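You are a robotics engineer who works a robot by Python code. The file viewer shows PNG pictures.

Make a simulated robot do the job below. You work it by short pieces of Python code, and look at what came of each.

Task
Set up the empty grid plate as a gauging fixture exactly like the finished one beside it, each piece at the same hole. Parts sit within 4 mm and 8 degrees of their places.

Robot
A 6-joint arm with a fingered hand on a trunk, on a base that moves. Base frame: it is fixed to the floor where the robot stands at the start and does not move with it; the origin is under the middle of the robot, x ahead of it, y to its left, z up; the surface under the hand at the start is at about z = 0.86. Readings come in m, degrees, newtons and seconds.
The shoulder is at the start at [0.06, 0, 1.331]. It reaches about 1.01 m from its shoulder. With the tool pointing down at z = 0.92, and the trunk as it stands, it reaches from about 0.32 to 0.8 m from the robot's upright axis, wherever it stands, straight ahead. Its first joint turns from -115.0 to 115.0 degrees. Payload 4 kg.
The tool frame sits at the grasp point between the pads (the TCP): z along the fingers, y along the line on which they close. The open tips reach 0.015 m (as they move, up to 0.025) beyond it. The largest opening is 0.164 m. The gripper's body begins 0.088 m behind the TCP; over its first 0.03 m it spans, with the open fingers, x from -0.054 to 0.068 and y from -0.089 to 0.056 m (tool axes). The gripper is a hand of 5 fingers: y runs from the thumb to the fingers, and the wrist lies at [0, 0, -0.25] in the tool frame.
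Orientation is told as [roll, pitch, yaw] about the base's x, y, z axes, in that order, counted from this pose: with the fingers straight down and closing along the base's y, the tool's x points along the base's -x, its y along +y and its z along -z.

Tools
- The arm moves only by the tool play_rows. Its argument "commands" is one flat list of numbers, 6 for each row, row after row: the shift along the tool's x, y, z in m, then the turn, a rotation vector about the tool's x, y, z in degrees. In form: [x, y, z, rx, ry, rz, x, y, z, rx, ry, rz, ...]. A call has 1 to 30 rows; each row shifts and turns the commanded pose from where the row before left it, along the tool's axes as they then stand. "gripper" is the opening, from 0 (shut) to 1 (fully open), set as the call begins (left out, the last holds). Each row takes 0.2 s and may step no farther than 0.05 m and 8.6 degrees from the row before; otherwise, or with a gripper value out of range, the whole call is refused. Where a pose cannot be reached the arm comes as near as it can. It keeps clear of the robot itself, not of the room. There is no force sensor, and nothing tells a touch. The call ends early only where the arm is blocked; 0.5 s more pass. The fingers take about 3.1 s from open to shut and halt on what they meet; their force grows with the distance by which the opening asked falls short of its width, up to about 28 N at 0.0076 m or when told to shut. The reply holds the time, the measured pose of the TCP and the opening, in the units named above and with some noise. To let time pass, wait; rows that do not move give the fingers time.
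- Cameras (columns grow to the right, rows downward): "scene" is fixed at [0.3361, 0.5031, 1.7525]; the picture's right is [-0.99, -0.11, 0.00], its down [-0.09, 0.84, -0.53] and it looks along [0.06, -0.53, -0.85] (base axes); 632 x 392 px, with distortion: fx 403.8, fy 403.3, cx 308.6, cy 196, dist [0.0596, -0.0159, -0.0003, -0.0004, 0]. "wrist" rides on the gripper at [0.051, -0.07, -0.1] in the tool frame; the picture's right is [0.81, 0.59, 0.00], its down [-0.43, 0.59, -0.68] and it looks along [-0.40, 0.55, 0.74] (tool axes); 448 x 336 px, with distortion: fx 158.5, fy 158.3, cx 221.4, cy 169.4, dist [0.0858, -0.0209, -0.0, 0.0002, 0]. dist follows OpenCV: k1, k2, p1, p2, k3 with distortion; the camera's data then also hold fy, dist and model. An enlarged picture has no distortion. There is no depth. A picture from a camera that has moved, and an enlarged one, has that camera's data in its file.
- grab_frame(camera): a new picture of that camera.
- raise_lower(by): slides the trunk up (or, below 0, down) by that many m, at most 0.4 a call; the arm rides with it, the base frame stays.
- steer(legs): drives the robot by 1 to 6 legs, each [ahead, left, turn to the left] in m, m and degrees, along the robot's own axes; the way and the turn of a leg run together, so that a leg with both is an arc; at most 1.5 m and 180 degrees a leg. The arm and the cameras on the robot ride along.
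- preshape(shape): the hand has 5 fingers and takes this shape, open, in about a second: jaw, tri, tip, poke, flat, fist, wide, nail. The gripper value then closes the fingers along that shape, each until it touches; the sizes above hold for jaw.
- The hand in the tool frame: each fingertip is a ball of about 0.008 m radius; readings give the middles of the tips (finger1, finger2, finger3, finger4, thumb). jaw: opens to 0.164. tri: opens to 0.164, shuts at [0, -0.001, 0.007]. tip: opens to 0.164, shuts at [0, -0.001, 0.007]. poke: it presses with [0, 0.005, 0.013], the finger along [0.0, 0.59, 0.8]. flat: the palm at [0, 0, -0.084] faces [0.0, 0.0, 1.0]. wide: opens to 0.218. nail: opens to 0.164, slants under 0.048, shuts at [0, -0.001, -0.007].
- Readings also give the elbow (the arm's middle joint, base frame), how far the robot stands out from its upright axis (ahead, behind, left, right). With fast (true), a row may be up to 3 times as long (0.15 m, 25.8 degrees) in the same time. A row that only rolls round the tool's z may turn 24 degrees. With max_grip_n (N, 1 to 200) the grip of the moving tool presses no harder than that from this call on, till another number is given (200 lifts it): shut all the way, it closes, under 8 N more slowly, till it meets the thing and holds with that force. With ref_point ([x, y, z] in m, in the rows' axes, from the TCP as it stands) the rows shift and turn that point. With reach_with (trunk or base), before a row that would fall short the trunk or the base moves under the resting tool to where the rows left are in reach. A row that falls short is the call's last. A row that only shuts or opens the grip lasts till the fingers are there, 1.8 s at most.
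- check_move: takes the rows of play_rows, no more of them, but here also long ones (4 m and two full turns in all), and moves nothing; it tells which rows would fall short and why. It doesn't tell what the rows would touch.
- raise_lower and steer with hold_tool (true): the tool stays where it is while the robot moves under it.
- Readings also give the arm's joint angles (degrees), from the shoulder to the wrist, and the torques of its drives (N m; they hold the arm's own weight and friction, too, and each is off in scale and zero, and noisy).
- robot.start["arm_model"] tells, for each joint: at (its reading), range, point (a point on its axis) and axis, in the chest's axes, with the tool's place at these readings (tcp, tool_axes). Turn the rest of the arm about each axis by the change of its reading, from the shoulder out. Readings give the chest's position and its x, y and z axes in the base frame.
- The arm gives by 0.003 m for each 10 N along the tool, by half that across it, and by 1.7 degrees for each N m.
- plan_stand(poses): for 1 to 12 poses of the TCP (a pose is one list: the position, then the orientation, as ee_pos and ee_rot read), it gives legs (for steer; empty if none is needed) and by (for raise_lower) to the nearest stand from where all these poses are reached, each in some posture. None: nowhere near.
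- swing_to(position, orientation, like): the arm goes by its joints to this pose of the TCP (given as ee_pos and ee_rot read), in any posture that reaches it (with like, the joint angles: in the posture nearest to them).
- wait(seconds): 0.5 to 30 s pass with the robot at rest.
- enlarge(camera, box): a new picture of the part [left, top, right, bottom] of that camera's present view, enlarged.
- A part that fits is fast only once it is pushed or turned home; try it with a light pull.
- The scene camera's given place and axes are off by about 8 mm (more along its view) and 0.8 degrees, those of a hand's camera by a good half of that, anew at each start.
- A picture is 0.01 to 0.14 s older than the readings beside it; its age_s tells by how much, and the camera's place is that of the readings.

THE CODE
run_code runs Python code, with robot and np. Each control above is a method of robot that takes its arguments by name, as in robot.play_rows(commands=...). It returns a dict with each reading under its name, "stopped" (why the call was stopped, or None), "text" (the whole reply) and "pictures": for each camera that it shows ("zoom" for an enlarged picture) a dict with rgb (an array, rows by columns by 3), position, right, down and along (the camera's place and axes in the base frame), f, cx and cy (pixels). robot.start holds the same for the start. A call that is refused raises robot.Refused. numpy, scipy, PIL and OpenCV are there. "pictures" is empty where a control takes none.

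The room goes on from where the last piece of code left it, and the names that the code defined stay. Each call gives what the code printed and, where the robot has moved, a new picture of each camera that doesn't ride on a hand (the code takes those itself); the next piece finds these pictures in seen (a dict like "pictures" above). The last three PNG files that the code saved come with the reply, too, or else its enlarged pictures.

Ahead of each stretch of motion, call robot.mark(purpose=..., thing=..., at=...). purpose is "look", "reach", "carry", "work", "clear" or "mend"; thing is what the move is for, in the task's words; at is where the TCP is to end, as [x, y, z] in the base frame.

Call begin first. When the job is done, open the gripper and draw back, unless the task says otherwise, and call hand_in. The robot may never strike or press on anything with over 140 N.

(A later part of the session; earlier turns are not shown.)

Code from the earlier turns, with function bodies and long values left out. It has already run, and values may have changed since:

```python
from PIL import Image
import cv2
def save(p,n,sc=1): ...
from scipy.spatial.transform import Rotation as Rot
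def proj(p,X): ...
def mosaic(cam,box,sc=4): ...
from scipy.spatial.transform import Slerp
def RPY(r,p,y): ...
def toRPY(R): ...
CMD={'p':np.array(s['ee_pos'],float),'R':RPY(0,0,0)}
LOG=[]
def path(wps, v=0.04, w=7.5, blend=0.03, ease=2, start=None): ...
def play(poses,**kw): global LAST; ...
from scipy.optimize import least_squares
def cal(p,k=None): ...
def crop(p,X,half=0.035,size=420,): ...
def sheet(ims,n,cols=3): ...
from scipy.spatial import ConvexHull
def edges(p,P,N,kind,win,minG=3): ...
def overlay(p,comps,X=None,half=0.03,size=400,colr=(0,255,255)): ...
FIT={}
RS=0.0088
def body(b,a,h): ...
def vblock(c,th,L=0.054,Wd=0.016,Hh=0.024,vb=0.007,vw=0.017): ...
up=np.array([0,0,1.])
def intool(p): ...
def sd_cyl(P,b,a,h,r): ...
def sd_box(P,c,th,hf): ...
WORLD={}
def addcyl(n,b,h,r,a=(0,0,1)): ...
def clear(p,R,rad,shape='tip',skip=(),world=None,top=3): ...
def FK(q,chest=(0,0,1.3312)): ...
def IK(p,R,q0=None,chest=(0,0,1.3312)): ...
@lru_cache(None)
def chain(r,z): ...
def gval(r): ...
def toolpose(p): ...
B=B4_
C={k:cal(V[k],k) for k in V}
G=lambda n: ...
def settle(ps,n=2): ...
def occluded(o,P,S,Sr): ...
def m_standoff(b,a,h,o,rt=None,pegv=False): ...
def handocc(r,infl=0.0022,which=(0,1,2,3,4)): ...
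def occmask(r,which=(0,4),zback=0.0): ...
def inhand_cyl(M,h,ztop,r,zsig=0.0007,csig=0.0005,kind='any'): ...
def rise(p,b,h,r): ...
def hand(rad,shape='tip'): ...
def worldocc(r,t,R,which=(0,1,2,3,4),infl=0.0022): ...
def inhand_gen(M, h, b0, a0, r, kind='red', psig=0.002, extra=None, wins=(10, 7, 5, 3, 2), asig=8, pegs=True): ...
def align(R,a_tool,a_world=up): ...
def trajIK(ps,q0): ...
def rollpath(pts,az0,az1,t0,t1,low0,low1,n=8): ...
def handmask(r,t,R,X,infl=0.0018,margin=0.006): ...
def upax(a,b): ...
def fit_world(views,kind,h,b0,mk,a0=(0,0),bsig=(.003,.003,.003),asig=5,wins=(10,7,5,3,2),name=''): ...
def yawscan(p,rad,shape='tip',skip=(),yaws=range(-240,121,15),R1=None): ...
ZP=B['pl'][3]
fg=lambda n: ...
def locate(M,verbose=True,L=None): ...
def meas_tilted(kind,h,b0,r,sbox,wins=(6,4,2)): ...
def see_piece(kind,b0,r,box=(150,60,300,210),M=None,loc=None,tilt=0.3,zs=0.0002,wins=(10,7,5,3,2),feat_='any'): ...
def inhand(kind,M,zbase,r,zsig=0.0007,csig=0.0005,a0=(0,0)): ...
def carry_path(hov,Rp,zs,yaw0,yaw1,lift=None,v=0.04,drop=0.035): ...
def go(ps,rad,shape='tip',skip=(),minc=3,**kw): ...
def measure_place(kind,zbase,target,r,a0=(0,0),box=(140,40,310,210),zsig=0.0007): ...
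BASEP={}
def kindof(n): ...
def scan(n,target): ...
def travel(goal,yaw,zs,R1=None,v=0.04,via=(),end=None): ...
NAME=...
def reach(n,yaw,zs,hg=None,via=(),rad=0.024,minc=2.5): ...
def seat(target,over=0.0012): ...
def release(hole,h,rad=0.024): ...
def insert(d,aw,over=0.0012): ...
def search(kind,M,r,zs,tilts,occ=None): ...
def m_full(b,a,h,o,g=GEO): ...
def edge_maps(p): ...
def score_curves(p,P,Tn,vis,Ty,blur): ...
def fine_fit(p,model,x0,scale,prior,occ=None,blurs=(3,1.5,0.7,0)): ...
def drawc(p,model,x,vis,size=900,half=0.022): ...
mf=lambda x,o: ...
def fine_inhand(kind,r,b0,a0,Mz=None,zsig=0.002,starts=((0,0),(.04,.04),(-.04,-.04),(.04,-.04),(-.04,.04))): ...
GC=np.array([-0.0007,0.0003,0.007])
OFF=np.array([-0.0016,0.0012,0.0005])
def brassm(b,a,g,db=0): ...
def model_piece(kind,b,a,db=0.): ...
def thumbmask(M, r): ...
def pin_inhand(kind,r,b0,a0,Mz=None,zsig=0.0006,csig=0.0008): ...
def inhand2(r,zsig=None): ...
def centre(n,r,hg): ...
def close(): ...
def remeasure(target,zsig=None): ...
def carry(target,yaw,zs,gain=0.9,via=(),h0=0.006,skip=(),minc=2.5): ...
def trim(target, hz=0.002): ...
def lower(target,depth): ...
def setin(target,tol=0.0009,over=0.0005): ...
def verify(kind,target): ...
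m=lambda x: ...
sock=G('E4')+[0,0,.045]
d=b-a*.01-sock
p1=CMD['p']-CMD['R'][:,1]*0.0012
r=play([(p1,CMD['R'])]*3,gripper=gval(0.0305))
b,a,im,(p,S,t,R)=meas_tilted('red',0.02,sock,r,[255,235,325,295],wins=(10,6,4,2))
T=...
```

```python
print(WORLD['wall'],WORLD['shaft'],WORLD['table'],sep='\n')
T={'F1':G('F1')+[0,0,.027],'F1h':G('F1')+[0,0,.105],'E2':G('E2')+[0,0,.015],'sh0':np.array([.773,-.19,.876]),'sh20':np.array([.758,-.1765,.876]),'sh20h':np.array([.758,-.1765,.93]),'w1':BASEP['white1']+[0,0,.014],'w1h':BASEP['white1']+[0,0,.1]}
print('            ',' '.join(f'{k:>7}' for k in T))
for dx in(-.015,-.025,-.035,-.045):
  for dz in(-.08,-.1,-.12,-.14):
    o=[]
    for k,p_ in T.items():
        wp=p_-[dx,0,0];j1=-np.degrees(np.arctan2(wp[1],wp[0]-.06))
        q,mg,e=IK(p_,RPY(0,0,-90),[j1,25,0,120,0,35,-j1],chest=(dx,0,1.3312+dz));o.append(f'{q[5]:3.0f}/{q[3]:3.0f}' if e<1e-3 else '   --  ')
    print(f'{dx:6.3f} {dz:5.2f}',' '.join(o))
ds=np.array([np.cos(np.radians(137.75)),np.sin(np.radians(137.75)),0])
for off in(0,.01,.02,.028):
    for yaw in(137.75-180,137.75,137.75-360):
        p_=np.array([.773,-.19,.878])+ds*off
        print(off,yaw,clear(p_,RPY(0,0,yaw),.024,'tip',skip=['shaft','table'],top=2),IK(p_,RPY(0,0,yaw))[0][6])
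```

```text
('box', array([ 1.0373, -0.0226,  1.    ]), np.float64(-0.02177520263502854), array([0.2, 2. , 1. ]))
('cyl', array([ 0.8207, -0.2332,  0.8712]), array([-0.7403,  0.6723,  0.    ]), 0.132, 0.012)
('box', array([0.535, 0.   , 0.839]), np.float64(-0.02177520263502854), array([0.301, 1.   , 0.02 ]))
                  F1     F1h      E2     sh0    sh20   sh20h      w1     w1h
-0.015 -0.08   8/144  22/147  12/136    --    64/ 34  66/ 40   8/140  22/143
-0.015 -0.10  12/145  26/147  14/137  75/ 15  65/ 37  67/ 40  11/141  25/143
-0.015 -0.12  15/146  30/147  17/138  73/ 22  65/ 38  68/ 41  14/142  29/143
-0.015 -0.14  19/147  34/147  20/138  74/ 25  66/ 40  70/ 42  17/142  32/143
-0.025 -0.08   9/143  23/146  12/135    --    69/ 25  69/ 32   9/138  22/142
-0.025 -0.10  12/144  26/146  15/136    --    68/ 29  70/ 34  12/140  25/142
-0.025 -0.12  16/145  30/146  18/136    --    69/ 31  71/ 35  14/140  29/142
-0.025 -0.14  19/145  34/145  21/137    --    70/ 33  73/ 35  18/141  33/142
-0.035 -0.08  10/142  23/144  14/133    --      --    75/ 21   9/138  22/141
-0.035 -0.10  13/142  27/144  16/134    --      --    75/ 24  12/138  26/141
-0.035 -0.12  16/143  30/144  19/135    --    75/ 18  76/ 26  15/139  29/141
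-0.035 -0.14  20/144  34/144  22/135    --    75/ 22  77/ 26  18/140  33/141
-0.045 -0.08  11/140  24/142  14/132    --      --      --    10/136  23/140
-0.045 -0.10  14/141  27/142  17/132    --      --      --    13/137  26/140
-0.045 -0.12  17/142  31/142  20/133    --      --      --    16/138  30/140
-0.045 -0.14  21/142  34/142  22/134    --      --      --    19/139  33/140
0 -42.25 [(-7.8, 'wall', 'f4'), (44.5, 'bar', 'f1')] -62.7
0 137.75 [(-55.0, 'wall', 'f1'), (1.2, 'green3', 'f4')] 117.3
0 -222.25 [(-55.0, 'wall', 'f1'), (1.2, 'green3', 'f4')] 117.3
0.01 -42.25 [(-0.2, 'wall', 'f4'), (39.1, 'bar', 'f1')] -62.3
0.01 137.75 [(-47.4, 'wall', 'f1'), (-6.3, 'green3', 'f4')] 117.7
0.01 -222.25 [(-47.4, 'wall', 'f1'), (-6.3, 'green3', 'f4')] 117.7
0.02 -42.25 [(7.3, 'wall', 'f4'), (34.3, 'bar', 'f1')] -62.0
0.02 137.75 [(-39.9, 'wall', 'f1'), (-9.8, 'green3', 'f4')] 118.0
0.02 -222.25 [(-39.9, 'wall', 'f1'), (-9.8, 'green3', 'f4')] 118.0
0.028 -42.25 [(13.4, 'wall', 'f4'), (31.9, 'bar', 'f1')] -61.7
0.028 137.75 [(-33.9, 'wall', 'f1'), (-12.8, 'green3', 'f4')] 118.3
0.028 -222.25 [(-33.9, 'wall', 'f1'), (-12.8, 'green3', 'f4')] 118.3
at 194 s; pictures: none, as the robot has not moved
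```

```python
th=B['pl'][2];print(np.degrees(th))
ey=(G('A1')-G('B1'))/0.036;ex=(G('A2')-G('A1'))/0.036
FIN={}
FIN['E2']=('cyl',G('E2'),up,.026,.0078)
for k,(a_,b_) in dict(VA=('A1','A2'),VD=('D1','D2')).items(): FIN[k]=('box',(G(a_)+G(b_))/2+[0,0,.012],th,np.array([.0268,.0079,.012]))
cs=(G('A1')+G('D2'))/2+[0,0,.0195]
FIN['shaftP']=('cyl',cs-ey*.0657,ey,.1314,.008);FIN['col1']=('cyl',cs-ey*.0433,ey,.006,.012);FIN['col2']=('cyl',cs+ey*.0373,ey,.006,.012)
FIN['C3']=('cyl',G('C3'),up,.046,RS);FIN['F3']=('cyl',G('F3'),up,.076,RS);FIN['F1']=('cyl',G('F1'),up,.054,RS)
FIN['barP']=('box',(G('B4')+G('E4'))/2+[0,0,.071],th,np.array([.0087,.0637,.006]))
print(WORLD['A3'],WORLD['v1'],WORLD['plate'])
def ys(name,p_,have,rads=(.015,.023),skip=(),yaws=range(-270,91,15)):
    W={k:v for k,v in WORLD.items() if k not in('plate','table','pflange')+tuple(skip)};W.update({k:FIN[k] for k in have});o=[]
    j1=-np.degrees(np.arctan2(p_[1],p_[0]-.06))
    for y in yaws:
        c=min(clear(p_,RPY(0,0,y),q,'tip',world=W,top=1)[0] for q in rads)
        if abs(-j1-y-90)<165 and c[0]>3: o.append(f'{y:.0f}:{c[0]:.0f}{c[1]}')
    print(name,'|',' '.join(o))
ys('E2',G('E2')+[0,0,.0145],[],skip=['white2'])
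yv=np.degrees(th)+np.array([-360,-180,0,180])
ys('VD',(G('D1')+G('D2'))/2+[0,0,.015],['E2'],yaws=yv,skip=['white2']);ys('VA',(G('A1')+G('A2'))/2+[0,0,.015],['E2','VD'],yaws=yv)
ys('VD+',(G('D1')+G('D2'))/2+[0,0,.02],['E2'],yaws=yv,skip=['white2']);ys('VA+',(G('A1')+G('A2'))/2+[0,0,.02],['E2','VD'],yaws=yv)
h=['E2','VA','VD']
for off in(-.02,0,.02): ys(f'shaft{off}',cs+ey*off+[0,0,.006],h,yaws=yv+90);ys(f'shaft+C3 {off}',cs+ey*off+[0,0,.006],h+['C3'],yaws=yv+90);ys(f'shaft+all {off}',cs+ey*off+[0,0,.006],h+['C3','F1','F3'],yaws=yv+90)
ys('C3r pre',G('C3')+[0,0,.0185],['E2']);ys('C3r V',G('C3')+[0,0,.0185],h);h+=['shaftP','col1','col2']
ys('C3r sh',G('C3')+[0,0,.0185],h);ys('C3w',G('C3')+[0,0,.0345],h);h+=['C3']
ys('F3r',G('F3')+[0,0,.0185],h);ys('F3g',G('F3')+[0,0,.047],h);ys('F3w',G('F3')+[0,0,.0645],h)
ys('F1g',G('F1')+[0,0,.027],h);ys('F1g+F3',G('F1')+[0,0,.027],h+['F3']);ys('F1b+F3',G('F1')+[0,0,.044],h+['F3'])
h+=['F3','F1']
ys('bar',(G('B4')+G('E4'))/2+[0,0,.078],h,yaws=yv+90);ys('C4b',G('C4')+[0,0,.091],h)
```

```text
-1.2934712834554158
('cyl', array([0.3887, 0.2955, 0.8753]), array([0., 0., 1.]), 0.0545, 0.0088) ('box', array([ 0.5343, -0.2455,  0.8761]), np.float64(0.34625527363852915), array([0.027, 0.008, 0.017])) ('box', array([0.3648, 0.2097, 0.8671]), np.float64(-0.02177520263502854), array([0.08 , 0.115, 0.008]))
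E2 | -225:12E4 -180:5E4 -165:23E4 -105:10E4 -90:21E4 -75:8E4 -30:13E4 -15:20E4 45:15E4 60:14B4
VD | 
VA | -181:13A3
VD+ | 
VA+ | -181:14A3
shaft-0.02 | 
shaft+C3 -0.02 | 
shaft+all -0.02 | 
shaft0 | -91:9A3
shaft+C3 0 | 
shaft+all 0 | 
shaft0.02 | 
shaft+C3 0.02 | 
shaft+all 0.02 | 
C3r pre | -195:5A3 -165:7A3 -150:6B4 -135:12B4 60:5B4 75:9B4
C3r V | -165:4VD 60:5B4 75:4VD
C3r sh | -165:4VD
C3w | -195:5VD -180:6VD -165:11VD -150:5VD 30:7A3 60:10shaftP 75:9col1
F3r | -195:4VD -180:9brass4
F3g | -195:7E4 -180:18E4 -165:19E4 -150:16E2 -135:16E2 -45:10E4 30:14E4 45:20brass4 60:18E4 75:16E2 90:10white2
F3w | -195:10E4 -180:19E4 -165:25E4 -150:23E4 -135:23E4 -120:12C3 -105:5E4 -60:5E4 -45:12E4 -30:4E4 15:6E4 30:15E4 45:24E4 60:23E4 75:26E4 90:17B4
F1g | -210:4E2 -195:9E4 -165:12E4 -105:4VD -60:6E2 -45:13E2 -30:5E2 15:8E2 60:14C3
F1g+F3 | -165:12E4 -105:4VD -30:5E2 60:14C3
F1b+F3 | -225:13E2 -165:13E4 -150:5C3 -135:4F3 -105:11VD -90:14E2 -75:10F3 -45:5F3 -30:14F3 -15:13E2 0:6F3 60:15C3
bar | 89:18C3
C4b | -210:13B4 -195:12B4 -180:11B4 -165:12B4 -150:14B4 -135:17B4 -120:21B4 -105:15F3 -90:7F3 -75:15B4 -60:12B4 -45:11B4 -30:11B4 -15:12B4 0:14B4 15:12B4 30:11B4 45:8F3 60:9F3 75:16B4 90:20B4
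at 194 s; pictures: none, as the robot has not moved
```

```python
c_,r_=chain(0.02,0.007); print(np.c_[c_,r_][:14]*1000)
import itertools
static={k:WORLD[k] for k in('A3','B4','E4','fplate','fflange','finF1','finF3','finE2','finE4','finB4','finC3','finA3','finbar','finV','rack')}
OB={'E2':['E2'],'VD':['VD'],'VA':['VA'],'sh':['shaftP','col1','col2'],'C3':['C3'],'F3':['F3'],'F1':['F1'],'bar':['barP']}
def cvec(p_,R_,rads):
    Ps=[hand(q,'tip') for q in rads];P=np.vstack([q[0] for q in Ps])@R_.T+p_;Rr=np.concatenate([q[1] for q in Ps])
    f=lambda o:float(((sd_cyl if o[0]=='cyl' else sd_box)(P,*o[1:])-Rr).min())*1000
    return [min(f(o) for o in static.values())]+[min(f(FIN[k]) for k in ks) for ks in OB.values()]
def cands(p_,rads,yaws):
    j1=-np.degrees(np.arctan2(p_[1],p_[0]-.06));return [((y,0),cvec(p_,RPY(0,0,y),rads)) for y in yaws if abs(-j1-y-90)<163]
Y=range(-240,91,5);rd=(.0155,.0205)
CA={'E2':[cands(G('E2')+[0,0,.015],rd,Y)],'C3':[cands(G('C3')+[0,0,z],rd,Y) for z in(.0205,.035)],'F3':[cands(G('F3')+[0,0,z],rd,Y) for z in(.0205,.047,.065)],'F1':[cands(G('F1')+[0,0,z],rd,Y) for z in(.028,.044)]}
for k in('VD','VA'):
    c0=FIN[k][1]*[1,1,0]+[0,0,ZP+.013];CA[k]=[[((round(y),o),cvec(c0+ex*o/1000,RPY(0,0,y),(.015,.022))) for y in(np.degrees(th)-180,np.degrees(th)) for o in(-8,-4,0,4,8)]]
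CA['sh']=[[((round(y),o),cvec(cs+ey*o/1000+[0,0,.006],RPY(0,0,y),(.015,.022))) for y in(np.degrees(th)-90,np.degrees(th)+90) for o in range(-25,26,5)]]
CA['bar']=[[((round(y),o),cvec(FIN['barP'][1]+ey*o/1000+[0,0,.007],RPY(0,0,y),(.016,.023))) for y in(np.degrees(th)-90,np.degrees(th)+90) for o in range(-20,21,5)]]
keys=list(OB)
def best(k,have):
    idx=[0]+[1+keys.index(h_) for h_ in have];out=[]
    for L in CA[k]:
        v=[(round(min(c[i] for i in idx),1),a_) for a_,c in L];out.append(max(v))
    return out
memo={};res=[]
for o in itertools.permutations(keys):
    if o.index('sh')<max(o.index('VA'),o.index('VD')): continue
    v=[]
    for i,k in enumerate(o):
        kk=(k,frozenset(o[:i]))
        if kk not in memo: memo[kk]=best(k,o[:i])
        v+=[q[0] for q in memo[kk]]
    res.append((sorted(np.minimum(v,12)),o))
res.sort(reverse=True)
for v,o in res[:400:40]:
    print(o,v[:6]);
o=res[0][1]
for i,k in enumerate(o): print(k,memo[(k,frozenset(o[:i]))])
```

```text
@lru_cache(None)
[[ 46.3552 -93.3833  12.    ]
 [ 46.7105 -85.7666  12.    ]
 [ 47.0657 -78.1498  12.    ]
 [ 47.4209 -70.5331  12.    ]
 [ 47.7761 -62.9164  12.    ]
 [ 48.1314 -55.2997  12.    ]
 [ 48.4866 -47.683   12.    ]
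 [ 48.8418 -40.0662  12.    ]
 [ 46.5069 -34.0644  11.6   ]
 [ 44.172  -28.0626  11.2   ]
 [ 41.8372 -22.0608  10.8   ]
 [ 39.5023 -16.0589  10.4   ]
 [ 37.1674 -10.0571  10.    ]
 [ 33.7339  -6.6458   9.66  ]]
('VD', 'VA', 'E2', 'sh', 'F3', 'F1', 'C3', 'bar') [np.float64(7.1), np.float64(12.0), np.float64(12.0), np.float64(12.0), np.float64(12.0), np.float64(12.0)]
('VD', 'E2', 'VA', 'sh', 'C3', 'F1', 'bar', 'F3') [np.float64(7.1), np.float64(11.2), np.float64(12.0), np.float64(12.0), np.float64(12.0), np.float64(12.0)]
('VA', 'VD', 'F1', 'E2', 'sh', 'C3', 'bar', 'F3') [np.float64(6.5), np.float64(7.1), np.float64(11.2), np.float64(12.0), np.float64(12.0), np.float64(12.0)]
('C3', 'VD', 'VA', 'E2', 'sh', 'F3', 'bar', 'F1') [np.float64(6.2), np.float64(11.9), np.float64(12.0), np.float64(12.0), np.float64(12.0), np.float64(12.0)]
('VA', 'C3', 'VD', 'bar', 'E2', 'sh', 'F3', 'F1') [np.float64(6.2), np.float64(10.0), np.float64(11.9), np.float64(12.0), np.float64(12.0), np.float64(12.0)]
('VD', 'C3', 'E2', 'VA', 'sh', 'bar', 'F3', 'F1') [np.float64(6.2), np.float64(7.9), np.float64(11.9), np.float64(12.0), np.float64(12.0), np.float64(12.0)]
('VD', 'C3', 'VA', 'bar', 'E2', 'F3', 'sh', 'F1') [np.float64(6.2), np.float64(7.9), np.float64(10.0), np.float64(11.9), np.float64(12.0), np.float64(12.0)]
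('VD', 'E2', 'C3', 'F3', 'VA', 'bar', 'sh', 'F1') [np.float64(6.2), np.float64(7.8), np.float64(11.9), np.float64(12.0), np.float64(12.0), np.float64(12.0)]
('VA', 'F3', 'C3', 'VD', 'sh', 'bar', 'F1', 'E2') [np.float64(3.7), np.float64(7.3), np.float64(12.0), np.float64(12.0), np.float64(12.0), np.float64(12.0)]
('VA', 'C3', 'F3', 'VD', 'F1', 'sh', 'bar', 'E2') [np.float64(3.7), np.float64(7.3), np.float64(12.0), np.float64(12.0), np.float64(12.0), np.float64(12.0)]
VD [(23.1, (-181, 8))]
VA [(16.4, (-181, 8))]
E2 [(12.0, (-100, 0))]
sh [(12.0, (-91, -5))]
F3 [(17.1, (-180, 0)), (21.9, (45, 0)), (25.6, (75, 0))]
F1 [(19.6, (55, 0)), (20.8, (55, 0))]
C3 [(7.1, (-160, 0)), (13.7, (-160, 0))]
bar [(19.3, (89, -10))]
at 194 s; pictures: none, as the robot has not moved
```

```python
print(WORLD['v2'],FIT['v2'],FIT['v1'],BASEP.get('v2'),NAME)
cv2_=np.r_[WORLD['v2'][1][:2],0.8692];yaw=np.degrees(WORLD['v2'][2]);Rg=RPY(0,0,yaw)
gp=cv2_+[0,0,.011]-Rg@GC
for y in(yaw,yaw-180): print(y,clear(gp,RPY(0,0,y),.024,'tip',skip=['table'],top=4))
hov=gp+[0,0,0.035+0.10]-OFF
p0=CMD['p'].copy()
wps=[(p0+[0.001,-0.001,0.04],CMD['R']),(p0+[0.03,-0.03,0.085],Slerp([0,1],Rot.from_matrix([CMD['R'],Rg]))([0.15]).as_matrix()[0]),(hov,Rg)]
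ps=settle(path(wps,v=0.035,w=7.5,blend=0.015,ease=3),0)
J=trajIK(ps,LAST['joint angles']);print(len(ps));print(J[::2])
for i,(p_,R_) in enumerate(ps):
    if i<8: print(i,p_.round(3),clear(p_+OFF,R_,.0305,'tiplight',top=2))
```

```text
('box', array([ 0.6597, -0.0292,  0.8762]), np.float64(-0.8350827254942707), array([0.027, 0.008, 0.017])) [ 0.6605 -0.0301  0.8692 -0.8351  0.0535  0.0151  0.0239  0.0076  0.0155] [ 0.5351 -0.2464  0.8691  0.3463  0.0534  0.0158  0.0239  0.003   0.0154] None {'red': 'red standoff', 'green': 'green standoff', 'black': 'black standoff', 'brass': 'brass cone pin', 'white': 'white ball pin'}
-47.846715715103585 [(-5.7, 'brass2', 'f1'), (2.8, 'v2', 'f2'), (7.8, 'green3', 'f4'), (14.4, 'shaft', 'f4')]
-227.84671571510358 [(3.4, 'v2', 'f2'), (8.2, 'white3', 'f4'), (22.7, 'green3', 'f1'), (34.4, 'brass2', 'f3')]
18
[[   0.1   60.6    0.   100.4   39.8   61.2 -165.9    6.1]
 [   0.7   54.7    0.   103.6   39.    62.3 -162.5    9.5]
 [   3.6   47.     0.   106.9   38.1   59.3 -149.5   21.7]
 [   5.1   45.     0.   106.3   37.1   54.2 -136.5   26.8]
 [   5.7   43.8    0.   104.8   34.2   49.1 -121.6   31.9]
 [   5.5   43.4    0.   102.3   28.5   44.6 -104.1   36.4]
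 [   4.7   44.1    0.    98.3   19.7   41.8  -83.8   39.2]
 [   3.7   46.3    0.    92.5    8.6   41.9  -61.5   39.1]
 [   3.    48.5    0.    87.7    1.4   43.8  -47.8   37.2]]
0 [0.435 0.14  0.933] [(2.3, 'E4', 'f2'), (22.6, 'plate', 'th')]
1 [0.435 0.14  0.95 ] [(13.9, 'E4', 'th'), (39.3, 'plate', 'th')]
2 [0.44  0.135 0.971] [(21.6, 'E4', 'th'), (56.2, 'white2', 'f1')]
3 [0.454 0.121 0.993] [(48.5, 'E4', 'th'), (74.4, 'white2', 'f1')]
4 [0.469 0.108 1.009] [(74.8, 'E4', 'th'), (86.7, 'white3', 'f4')]
5 [0.485 0.095 1.011] [(78.7, 'white3', 'f4'), (85.2, 'E4', 'f2')]
6 [0.502 0.084 1.012] [(78.6, 'white3', 'f4'), (92.8, 'red_s2', 'th')]
7 [0.519 0.072 1.013] [(86.3, 'white3', 'f4'), (95.5, 'red_s2', 'th')]
at 194 s; pictures: none, as the robot has not moved
```

```python
NAME.update(v='V-block',bar='orange bar',shaft='shaft')
cv=np.r_[FIT['v1'][:2],0.8692];yv1=np.degrees(FIT['v1'][3]);print(cv,WORLD['v1'][1])
for y in(yv1,yv1-180): gp=cv+[0,0,.011]-RPY(0,0,y)@GC;print(y,clear(gp,RPY(0,0,y),.024,'tip',skip=['table'],top=5))
S=cal(mosaic('scene',[245,115,300,155],6));save(S,'a.png',2)
def vb(c,th_): return vblock(c,th_,.0535,.0158,.024,.0075,.0155)
sheet([overlay(q,vb(cv,FIT['v1'][3]),size=400,half=0.04) for q in [S]+[C[k] for k in C if k!='S0']],'b.png',3)
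```

```text
[ 0.5351 -0.2464  0.8692] [ 0.5343 -0.2455  0.8761]
19.838965813635152 [(-7.1, 'bar', 'f4'), (1.7, 'v1', 'f2'), (9.7, 'rflange', 'f2'), (14.6, 'brass1', 'f3'), (27.2, 'rack', 'f2')]
-160.16103418636484 [(-7.1, 'bar', 'f1'), (3.9, 'v1', 'f2'), (11.6, 'rflange', 'th'), (25.7, 'brass1', 'f1'), (30.7, 'rack', 'f4')]
at 194 s; pictures: a.png, b.png
```

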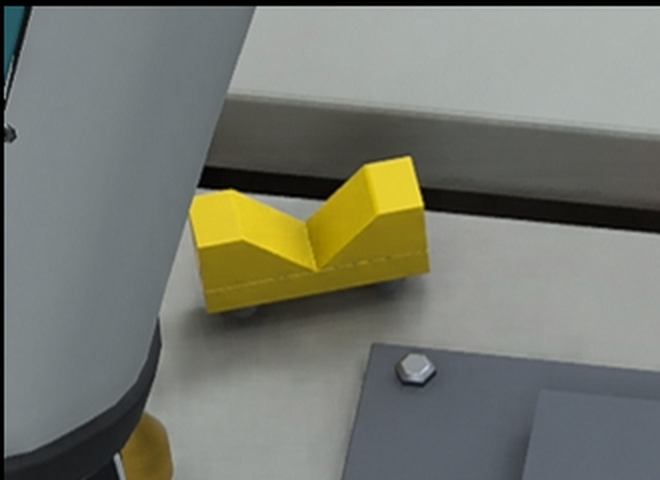

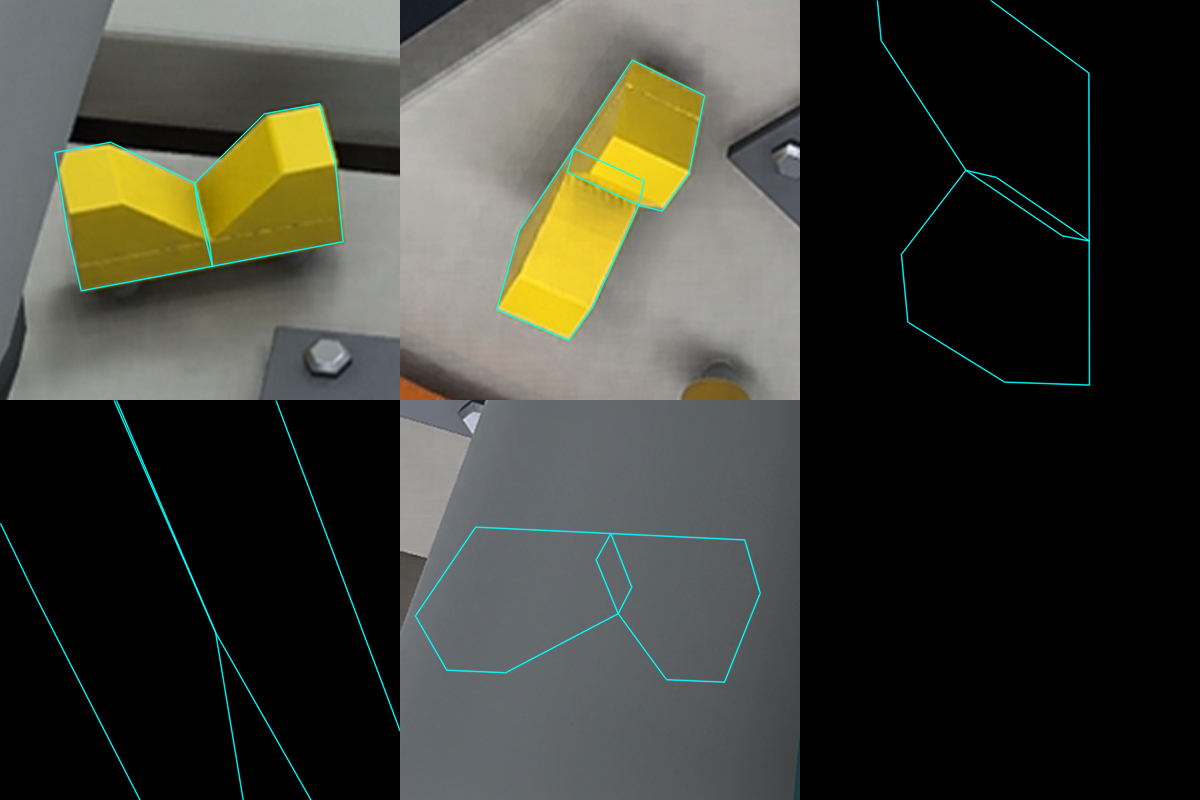

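```python
for i,(r,cp,cR) in enumerate(LOG):
    if i>=39:
        f=np.array(r['fingertips'])*1000
        print(i,r.get('clock'),cp.round(3),'gap',r['finger_gap'],'r',np.hypot(f[:,0],f[:,1]).round(1),'z',f[:,2].round(1))
```

```text
39 127.3 [0.424 0.256 1.025] gap 0.0548 r [119.3  36.4  36.5 117.6  36.3] z [-11.1   7.6   6.9 -10.4   7.5]
40 129.0 [0.425 0.256 0.979] gap 0.0308 r [114.4  23.1  24.5 119.5  23.8] z [ -6.4   7.    7.3 -10.9   6.8]
41 131.1 [0.425 0.256 0.979] gap 0.0132 r [ 97.6  13.4  15.8 103.3  14.3] z [3.5 7.  7.  0.2 5.5]
42 132.7 [0.424 0.257 0.999] gap 0.0132 r [93.1 13.4 14.9 93.7 14.3] z [5.  7.  5.7 4.4 5.5]
43 135.8 [0.422 0.151 0.929] gap 0.0136 r [93.1 13.4 13.9 94.9 14.3] z [5.  7.  6.1 5.4 5.5]
44 137.4 [0.423 0.151 0.913] gap 0.0138 r [93.1 13.6 13.9 93.2 14.3] z [5.  6.  6.1 5.1 5.5]
45 139.1 [0.423 0.151 0.913] gap 0.0477 r [116.9  32.   32.1 119.2  33.8] z [ -8.8   7.8   7.  -11.2   6.9]
46 142.4 [0.494 0.104 0.896] gap 0.0319 r [118.3  23.4  25.  116.1  23.7] z [-10.    7.6   6.1  -7.7   6.1]
47 144.5 [0.494 0.103 0.896] gap 0.0138 r [103.2  13.8  14.6  99.7  15.2] z [1.4 7.2 7.1 2.7 5.5]
48 148.2 [0.389 0.295 0.917] gap 0.0131 r [105.5  12.6  13.6 105.3  14.3] z [-0.2  5.8  5.5 -0.7  6.2]
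49 150.0 [0.39  0.296 0.898] gap 0.0132 r [105.5  10.1  12.7 105.3  13.4] z [-0.2  5.4  5.6 -0.7  5.6]
50 151.2 [0.386 0.298 0.905] gap 0.0143 r [105.5  12.1  14.5 105.3  12.9] z [-0.2  6.6  6.1 -0.7  5.1]
51 152.7 [0.386 0.299 0.899] gap 0.0142 r [105.5  11.4  13.7 105.3  12.1] z [-0.2  6.   6.3 -0.7  4.9]
52 154.2 [0.388 0.297 0.905] gap 0.0135 r [105.5  10.5  14.4 105.3  13.6] z [-0.2  4.6  6.4 -0.7  5.1]
53 155.7 [0.387 0.297 0.897] gap 0.0123 r [105.5  11.4  14.4 105.3  11.4] z [-0.2  5.3  6.4 -0.7  6.6]
54 156.5 [0.387 0.297 0.891] gap 0.0141 r [105.5  11.4  13.  105.3  12.4] z [-0.2  5.3  6.5 -0.7  4.6]
55 158.4 [0.387 0.297 0.891] gap 0.0321 r [116.   23.6  23.7 116.6  24.3] z [ -7.7   6.8   6.2 -10.4   6.2]
56 162.0 [0.557 0.16  0.882] gap 0.032 r [118.7  23.6  23.7 118.2  24.3] z [-10.8   6.8   6.2 -11.    6.2]
57 162.6 [0.555 0.159 0.883] gap 0.032 r [118.7  23.6  23.7 118.2  24.3] z [-10.8   6.8   6.2 -11.    6.2]
58 164.5 [0.555 0.159 0.883] gap 0.014 r [103.8  13.1  14.7 106.6  13.7] z [ 0.8  5.7  6.  -1.   6.3]
59 168.1 [0.391 0.296 0.934] gap 0.0141 r [93.9 13.7 14.4 93.  13.7] z [5.  6.7 6.2 5.2 6.3]
60 169.5 [0.391 0.295 0.924] gap 0.0136 r [93.9 12.7 14.4 93.  13.7] z [5.  7.3 6.2 5.2 6.3]
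61 170.2 [0.391 0.295 0.918] gap 0.0135 r [93.9 12.7 14.4 93.  13.7] z [5.  7.3 6.2 5.2 6.3]
62 172.2 [0.391 0.295 0.918] gap 0.0502 r [117.1  32.5  32.6 117.1  32.1] z [-9.6  7.5  6.4 -8.7  5.5]
63 178.1 [ 0.295 -0.246  0.913] gap 0.0503 r [117.1  32.5  32.6 118.4  32.1] z [ -9.6   7.5   6.4 -10.5   5.5]
64 179.9 [ 0.295 -0.249  0.89 ] gap 0.0503 r [117.1  31.1  31.2 118.4  32.1] z [ -9.6   5.2   6.  -10.5   5.5]
65 181.2 [ 0.295 -0.248  0.888] gap 0.0274 r [110.4  20.1  18.3 107.7  15.8] z [-4.2  5.8  4.8 -3.   2.5]
66 182.5 [ 0.295 -0.248  0.918] gap 0.0272 r [ 93.9  20.1  18.3 103.4  15.8] z [ 5.   5.8  4.8 -0.8  2.5]
67 189.6 [0.435 0.137 0.955] gap 0.0274 r [ 93.9  19.7  17.8 103.4  15.8] z [ 5.   5.1  4.9 -0.8  2.5]
68 190.2 [0.435 0.138 0.945] gap 0.0274 r [ 93.9  19.7  17.8 103.4  15.8] z [ 5.   5.1  4.9 -0.8  2.5]
69 190.9 [0.434 0.14  0.94 ] gap 0.0274 r [ 93.9  19.7  17.8 103.4  15.8] z [ 5.   5.1  4.9 -0.8  2.5]
70 192.2 [0.434 0.141 0.932] gap 0.0274 r [ 93.9  19.7  17.8 103.4  15.8] z [ 5.   5.1  4.9 -0.8  2.5]
71 193.0 [0.434 0.141 0.925] gap 0.0274 r [ 93.9  19.7  17.8 103.4  15.8] z [ 5.   5.1  4.9 -0.8  2.5]
72 194.0 [0.434 0.14  0.924] gap 0.0451 r [119.2  30.5  31.  117.5  29.9] z [-11.1   5.6   7.5 -10.    7.4]
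at 194 s; pictures: none, as the robot has not moved
```

```python
def seg_pts(a,b,step=0.0008,m=0.001):
    a=np.array(a,float);b=np.array(b,float);L=np.linalg.norm(b-a);t=(b-a)/L;s=np.linspace(m,L-m,max(2,int((L-2*m)/step)+1));return a+s[:,None]*t,np.tile(t,(len(s),1))
def wire_v(g):
    L,Wd,Hh,vb_,vw=g;pr=[(-L/2,0),(L/2,0),(L/2,Hh),(vw,Hh),(0,vb_),(-vw,Hh),(-L/2,Hh)];E=[]
    ns=[52,28,12,26,26,12,28]
    def sp(a,b,n): a=np.array(a);b=np.array(b);u=np.linspace(.06,.94,n)[:,None];return a+(b-a)*u,np.tile((b-a)/np.linalg.norm(b-a),(n,1))
    for i,(u,z) in enumerate(pr):
        u2,z2=pr[(i+1)%7]
        for s in(-1,1): E.append(sp((u,s*Wd/2,z),(u2,s*Wd/2,z2),ns[i]))
        E.append(sp((u,-Wd/2,z),(u,Wd/2,z),18))
    return np.vstack([e[0] for e in E]),np.vstack([e[1] for e in E]),vblock([0,0,0],0,L,Wd,Hh,vb_,vw)
GV=np.array([.0535,.0158,.024,.008,.0158])
def selfocc(o,P,parts,eps=0.00025):
    D=o-P;occ=np.zeros(len(P),bool)
    for c in parts:
        eq=ConvexHull(c).equations;n=eq[:,:3];num=-(P@n.T+eq[:,3]+eps);den=D@n.T
        with np.errstate(divide='ignore',invalid='ignore'): t=num/den
        lo=np.where(den<0,t,-np.inf).max(1);hi=np.where(den>0,t,np.inf).min(1);occ|=(np.maximum(lo,0)<np.minimum(hi,1))
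    return occ
def sphocc(o,P,S,Sr,margin=0.002):
    d=P-o;L=np.linalg.norm(d,axis=1);d=d/L[:,None];w_=S-o;t=d@w_.T;q=Sr[None]**2-((w_**2).sum(1)[None]-t**2)
    return ((q>0)&(t>0)&(t-np.sqrt(np.maximum(q,0))*0.5<L[:,None]+margin)).any(1)
def handsph(r,t=np.zeros(3),R=np.eye(3),infl=0.0022,body_=True):
    S,Sr=handocc(r,infl)
    if body_:
        ring=np.array([(0.04*np.cos(a),0.04*np.sin(a),z) for a in np.linspace(0,6.28,12,endpoint=False) for z in(-.105,-.125)]+[(0,0,z) for z in(-.15,-.18,-.21,-.25)]+[(0.057,-0.078,-0.125)])
        S=np.vstack([S,ring]);Sr=np.r_[Sr,[.021]*24,[.045,.045,.055,.06],.015]
    return S@R.T+t,Sr
def fit_wire(wire,g,c0,R0,views,occ,csig=(.003,.003,.003),rsig=(5,5,5),gsig=None,wins=(12,8,5,3,2),minG=1.2,start=None,verbose=True,name='',size=700,half=0.04,extra=None):
    # pose = (c0+x[:3], R0*exp(x[3:6])); sizes g+x[6:]
    g=np.array(g,float);ng=len(g) if gsig is not None else 0;x=np.zeros(6+ng)
    if start is not None: x[:len(start)]=start
    W0=wire(g)
    def mod(x):
        P,T,parts=wire(g+x[6:]) if ng else W0;R_=R0@Rot.from_rotvec(x[3:6]).as_matrix();c=c0+x[:3];return P@R_.T+c,T@R_.T,[q@R_.T+c for q in parts],c,R_
    for win in wins:
        P,T,parts,c,R_=mod(x);D=[]
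        for p in views:
            o=p['position'];uv=proj(p,P);Hh,Ww=p['rgb'].shape[:2];v=(uv[:,0]>8)&(uv[:,1]>8)&(uv[:,0]<Ww-8)&(uv[:,1]<Hh-8)&~selfocc(o,P,parts)
            if occ is not None: v&=~sphocc(o,P,*occ)
            i=np.where(v)[0]
            if len(i)<3: D.append((p,i,np.zeros((0,2)),np.zeros(0),i));continue
            t2=proj(p,P[i]+T[i]*1e-4)-uv[i];N=np.stack([t2[:,1],-t2[:,0]],1);N/=np.linalg.norm(N,axis=1)[:,None]+1e-12
            E,ok=edges(p,uv[i],N,'any',win,minG);D.append((p,i[ok],N[ok],(E[ok]*N[ok]).sum(1),i))
        def res(x):
            P=mod(x)[0];r=[((proj(p,P[i])*N).sum(1)-h) if len(i) else np.zeros(0) for p,i,N,h,_ in D]
            pr=np.r_[x[:3]/np.array(csig),x[3:6]/np.radians(rsig),x[6:]/np.array(gsig) if ng else []]
            if extra is not None: pr=np.r_[pr,extra(*mod(x)[3:])]
            return np.concatenate(r+[pr])
        n=sum(len(d[1]) for d in D)
        def rho(z):
            o=np.vstack([np.log1p(z),1/(1+z),-1/(1+z)**2]);o[:,n:]=[z[n:],np.ones(len(z)-n),np.zeros(len(z)-n)];return o
        f=least_squares(res,x,x_scale=np.r_[[.001]*3,[.02]*3,[.001]*ng],loss=rho,f_scale=0.5);x=f.x
    P,T,parts,c,R_=mod(x);e=np.abs(f.fun[:n]);ims=[]
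    for p,i,N,h,iv in D:
        q=crop(p,P.mean(0),half,size);im=q['rgb'].copy()
        for (u,v_) in (proj(q,P[iv]) if len(iv) else []): cv2.circle(im,(int(round(u*16)),int(round(v_*16))),20,(255,0,255),-1,cv2.LINE_AA,4)
        ims.append(im)
    sc=int((e<0.6).sum())
    if verbose: print(name,'shift',(x[:3]*1000).round(2),'rot',np.degrees(x[3:6]).round(2),'g',((g+x[6:])*1000).round(2) if ng else '','med',round(float(np.median(e)),2),'inl',sc,'of',[len(d[4]) for d in D])
    return c,R_,ims,sc,x
Rz=lambda d:Rot.from_euler('z',d,degrees=True).as_matrix()
S=cal(mosaic('scene',[245,115,300,155],6))
c,R_,ims,sc,x=fit_wire(wire_v,GV,cv,Rz(yv1),[C['M0'],S],None,csig=(.003,.003,.0002),rsig=(.3,.3,5),gsig=[.001]*5,wins=(5,3,2),size=500);sheet(ims,'a.png',2)
yaw=yv1-180
for ln in(6,-6):
    Rg=RPY(0,0,yaw)@Rot.from_euler('y',ln,degrees=True).as_matrix();gp=cv+[0,0,.012]-Rg@GC
    print(ln,clear(gp,Rg,.026,'tip',top=5))
```

```text
shift [-0.1   0.03 -0.12] rot [ 0.    0.02 -0.02] g [53.75 15.93 23.75  7.67 16.16] med 0.24 inl 670 of [396, 400]
6 [(3.2, 'bar', 'f1'), (5.5, 'v1', 'f2'), (6.7, 'table', 'f4'), (12.2, 'rflange', 'th'), (26.1, 'brass1', 'f1')]
-6 [(-11.6, 'bar', 'f1'), (5.5, 'v1', 'f2'), (6.6, 'table', 'f1'), (12.0, 'rflange', 'th'), (26.2, 'brass1', 'f1')]
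at 194 s; pictures: a.png
```

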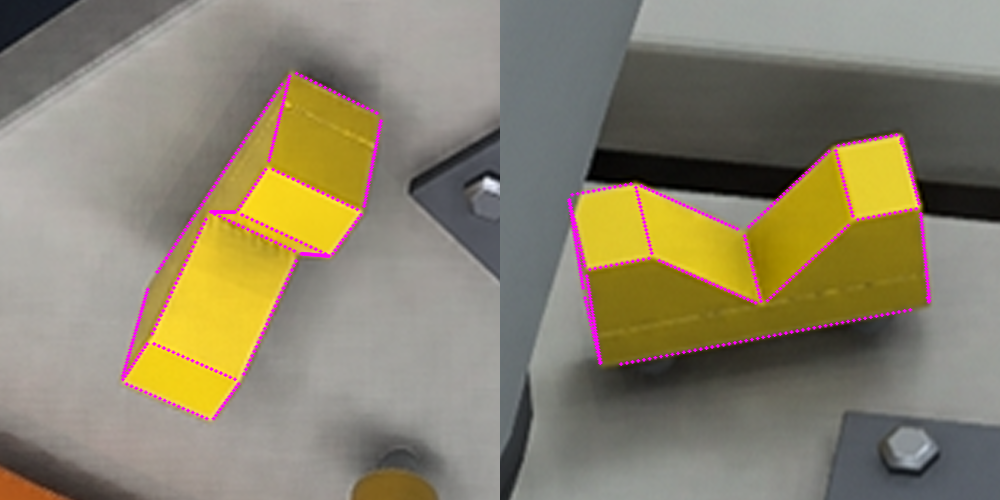

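```python
GV=np.array([.0539,.016,.0239,.0078,.0161]);cv=c.copy();Rv=R_.copy()
LEAN=Rot.from_euler('y',6,degrees=True).as_matrix()
Rg=RPY(0,0,yaw)@LEAN;gp=cv+[0,0,.012]-Rg@GC
hov=gp+[0,0,0.03+0.10]-OFF
p0=CMD['p'].copy();r0,p0_,y0=toRPY(CMD['R']);a0=p0+[0.004,-0.004,0.045];a1=p0+[0.02,-0.04,0.09]
def Ru(u): k=max(0,1-1.6*u);return RPY(r0*k,p0_*k,y0+(yaw-y0)*u)@Rot.from_euler('y',6*u,degrees=True).as_matrix()
wps=[(a0,CMD['R']),(a1,Ru(.1))]+[(a1+(hov-a1)*(u-.1)/.9,Ru(u)) for u in(.25,.4,.55,.7,.85,1.)]
ps=path(wps,v=0.04,w=8.5,blend=0.012,ease=2)
J=trajIK(ps,LAST['joint angles']);print(len(ps));print(J[::4],J[-1])
for i,(p_,R_) in enumerate(ps):
    if i<6: print(i,p_.round(3),clear(p_+OFF,R_,.0305,'tiplight',top=2))
robot.mark(purpose='reach',thing=NAME['v'],at=[float(v) for v in gp])
r=go(ps,.0305,'tiplight',minc=3)
ch0=np.array(r['chest position']);e0=np.array(r['ee_pos'])
r=robot.raise_lower(by=-0.10);LAST=r;print(r['text'])
print(np.array(r['chest position'])-ch0,np.array(r['ee_pos'])-e0)
```

```text
28
[[   0.2   60.     0.   100.6   39.6   61.5 -165.6    6.4]
 [   6.8   41.7    0.   116.4   46.2   51.7 -155.7   16.3]
 [  11.2   33.3    0.   127.1   56.    33.3 -140.4   19.9]
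 [  11.7   30.     0.   128.3   43.    20.9  -98.1   18.7]
 [  14.2   32.4    0.   120.9   12.6   25.   -39.4   26.1]
 [  20.7   36.1    0.   113.3    8.8   31.    -8.7   33.7]
 [  27.    38.8    0.   108.     9.5   31.2   18.2   39. ]] [ 29.5  40.3   0.  104.9   8.8  31.2  33.2  42.1]
0 [0.436 0.139 0.938] [(5.2, 'E4', 'f2'), (27.4, 'plate', 'th')]
1 [0.438 0.137 0.963] [(18.2, 'E4', 'th'), (48.0, 'white2', 'f1')]
2 [0.444 0.124 0.985] [(36.3, 'E4', 'th'), (66.4, 'white2', 'f1')]
3 [0.45  0.11  1.002] [(59.7, 'E4', 'th'), (83.1, 'white2', 'f1')]
4 [0.456 0.096 1.015] [(80.5, 'E4', 'th'), (93.3, 'red_s2', 'th')]
5 [0.459 0.08  1.015] [(85.6, 'E4', 'f2'), (93.3, 'red_s2', 'th')]
rows 28 min clearance (5.2, 'E4', 'f2', 0) joint margin 6.4
t 200.1 pos [0.5356, -0.248, 1.0204] rot [0.1, 5.9, -160.1] err mm [-0.9 -0.7  2.8] gap 0.0451 stopped None j [29.6, 39.3, 0.0, 105.8, 8.7, 31.2, 33.1]
clock: 201.8
ee_pos: [0.5343, -0.2474, 0.9208]
ee_rot: [0.1, 5.9, -160.0]
finger_gap: 0.0451
shape: tip
fingertips: [[0.1131, -0.0377, -0.0111], [0.0174, 0.0251, 0.0056], [-0.0182, 0.0235, 0.007], [-0.113, -0.0364, -0.0111], [-0.0006, -0.0299, 0.0074]]
joint angles: [29.7, 39.4, 0.0, 105.8, 8.7, 31.2, 33.0]
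joint torques: [-0.89, -21.06, 0.65, -7.57, 0.12, -0.1, -0.12]
elbow: [0.2834, -0.1274, 1.4775]
trunk travel left (down, up): [-0.759, 0.231]
robot x, y, heading: [0.0019, -0.0019, -0.2]
stands out: [0.641, 0.308, 0.308, 0.32]
chest position: [0.0004, -0.0001, 1.2303]
chest axes: [[1.0, 0.0, -0.0014], [0.0, 1.0, 0.0002], [0.0014, -0.0002, 1.0]]
[-0.0027 -0.0001 -0.1004] [-0.0013  0.0006 -0.0996]
at 202 s; pictures: scene
```

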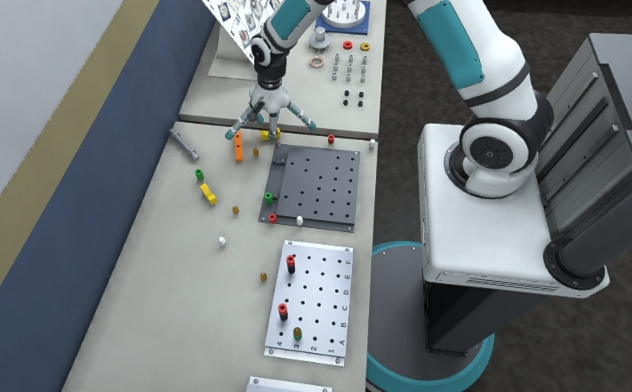

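```python
CMD['p']=CMD['p']-[0,0,0.10];CH=(0,0,1.2312)
IK.__defaults__=(None,CH);FK.__defaults__=(CH,)
M=mosaic('wrist',[110,20,340,240],4);p,(t,R)=locate(M)
occ=handsph(LAST,t,R)
c,R_,ims,sc,x=fit_wire(wire_v,GV,cv,Rv,[p],occ,csig=(.003,.003,.0003),rsig=(.3,.3,3))
e=c+[0,0,.012]-(t+R@GC);print('to grasp',(e*1000).round(2),'rel rot',Rot.from_matrix(R.T@R_).as_euler('xyz',degrees=True).round(2))
save(M,'a.png');Image.fromarray(ims[0]).save('b.png')
```

```text
no holes; from readings
 shift [-0.24  0.18 -1.22] rot [-0.    0.02 -0.05] g  med 0.47 inl 221 of [342]
to grasp [ -0.81   0.21 -32.35] rel rot [-179.94   -6.03    0.18]
at 202 s; pictures: a.png, b.png
```

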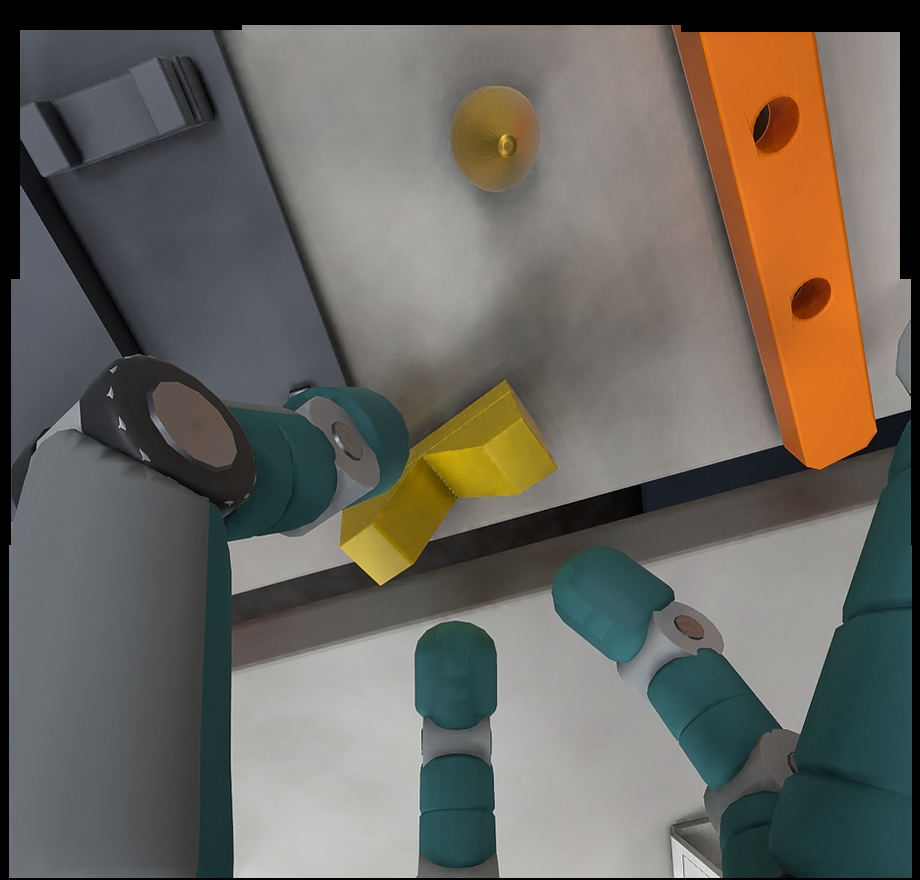

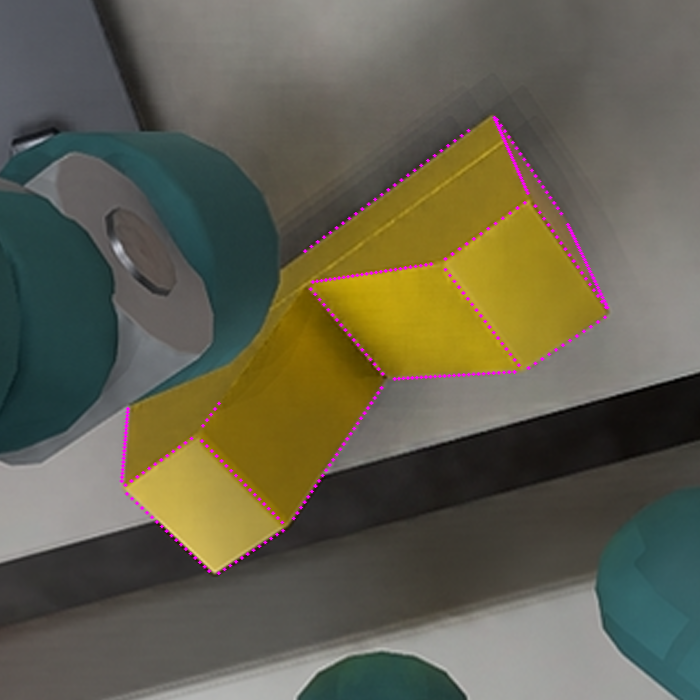

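```python
print('TCP-cmd',((t-CMD['p'])*1000).round(2),'from cam reading',((toolpose(M)[0]-CMD['p'])*1000).round(2))
c2,R2,ims,sc,x=fit_wire(wire_v,GV,c,Rv,[p],occ,csig=(.01,.01,.01),rsig=(.3,.3,3))
c2,R2,ims,sc,x=fit_wire(wire_v,GV,c,Rv,[p],occ,csig=(.01,.01,.01),rsig=(3,3,3))
c2,R2,ims,sc,x=fit_wire(wire_v,GV,c,Rv,[p],occ,csig=(.01,.01,.01),rsig=(.3,.3,3),gsig=[.0003]*5)
Image.fromarray(ims[0]).save('b.png')
print(FIT['bar'],FIT['brass1'])
b,a,_,im=see_piece('brass',BASEP['brass1'],LAST,M=M,loc=(p,(t,R)),zs=0.005);Image.fromarray(im).save('a.png')
```

```text
TCP-cmd [-1.04  1.18  1.62] from cam reading [-1.85  0.72  3.31]
 shift [ 0.05 -0.4  -0.8 ] rot [-0.01 -0.04 -0.1 ] g  med 0.23 inl 271 of [342]
 shift [ 0.05 -0.39 -0.8 ] rot [ 0.   -0.07 -0.08] g  med 0.25 inl 271 of [342]
 shift [ 0.07 -0.2  -0.38] rot [-0.06 -0.29  0.07] g [53.85 15.85 23.93  7.77 16.36] med 0.24 inl 298 of [342]
[ 0.6218 -0.2113  0.869   1.8257  0.1274  0.0173  0.0121  0.0028] [ 0.5656 -0.1812  0.8692  0.0077  0.0109  0.0234]
brass seen at [-0.25 -0.02 -1.42] tilt [-0.19  0.12] bias 0.02 0.09 [154]
at 202 s; pictures: b.png, a.png
```

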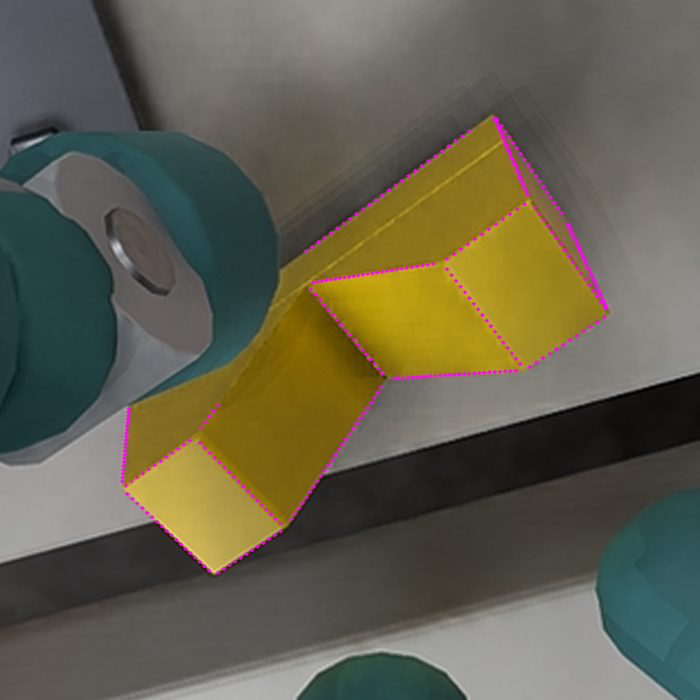

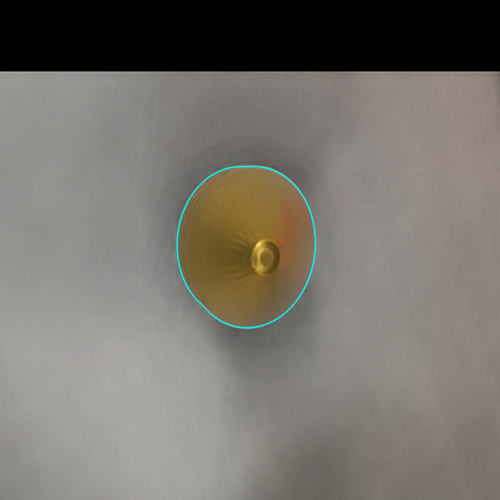

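```python
GV=np.array([.0539,.0159,.0239,.0078,.0162])
GCV=np.array([-0.0005,-0.0016,0.007])
c2,R2,ims,sc,x=fit_wire(wire_v,GV,c,Rv,[p],occ,csig=(.01,.01,.01),rsig=(.3,.3,3))
e=c2+[0,0,.012]-(t+R@GCV);print(e*1000)
ps=settle(path([(CMD['p']+e*[1,1,.3],CMD['R']),(CMD['p']+e,CMD['R'])],v=0.012,ease=2,blend=0.003),1)
r=play(ps,gripper=gval(0.025));print(r['fingertips'])
def toolfit(wire,g,c0,R0,r,box=(165,85,285,205),Mz=None,**kw):
    Mz=Mz or mosaic('wrist',list(box),6);pT=intool(Mz)
    return fit_wire(wire,g,c0,R0,[pT],handsph(r,body_=False),**kw)
Rt=R.T@R2;ct=GCV-Rt@[0,0,.012]
ct,Rt,ims,sc,x=toolfit(wire_v,GV,ct,Rt,r,rsig=(.5,.5,1))
print('grasp point in tool',((ct+Rt@[0,0,.012])*1000).round(2),'wanted',GCV*1000)
Image.fromarray(ims[0]).save('a.png')
```

```text
shift [ 0.05 -0.32 -0.63] rot [-0.01 -0.12 -0.03] g  med 0.22 inl 290 of [342]
[ -0.2975  -1.9593 -32.9922]
t 204.1 pos [0.5365, -0.2491, 0.8883] rot [0.1, 5.9, -160.0] err mm [0.3 0.2 3.7] gap 0.0341 stopped None j [29.7, 43.5, 0.0, 104.5, 9.5, 28.3, 32.0]
[[0.1113, -0.0365, -0.0088], [0.0139, 0.0207, 0.0074], [-0.0131, 0.0203, 0.0052], [-0.1125, -0.0357, -0.0101], [-0.0004, -0.0248, 0.0069]]
 shift [-1.67  0.57  0.09] rot [-0.18  0.05 -0.13] g  med 0.26 inl 308 of [380]
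grasp point in tool [-2.16 -1.06  7.09] wanted [-0.5 -1.6  7. ]
at 204 s; pictures: scene, a.png
```

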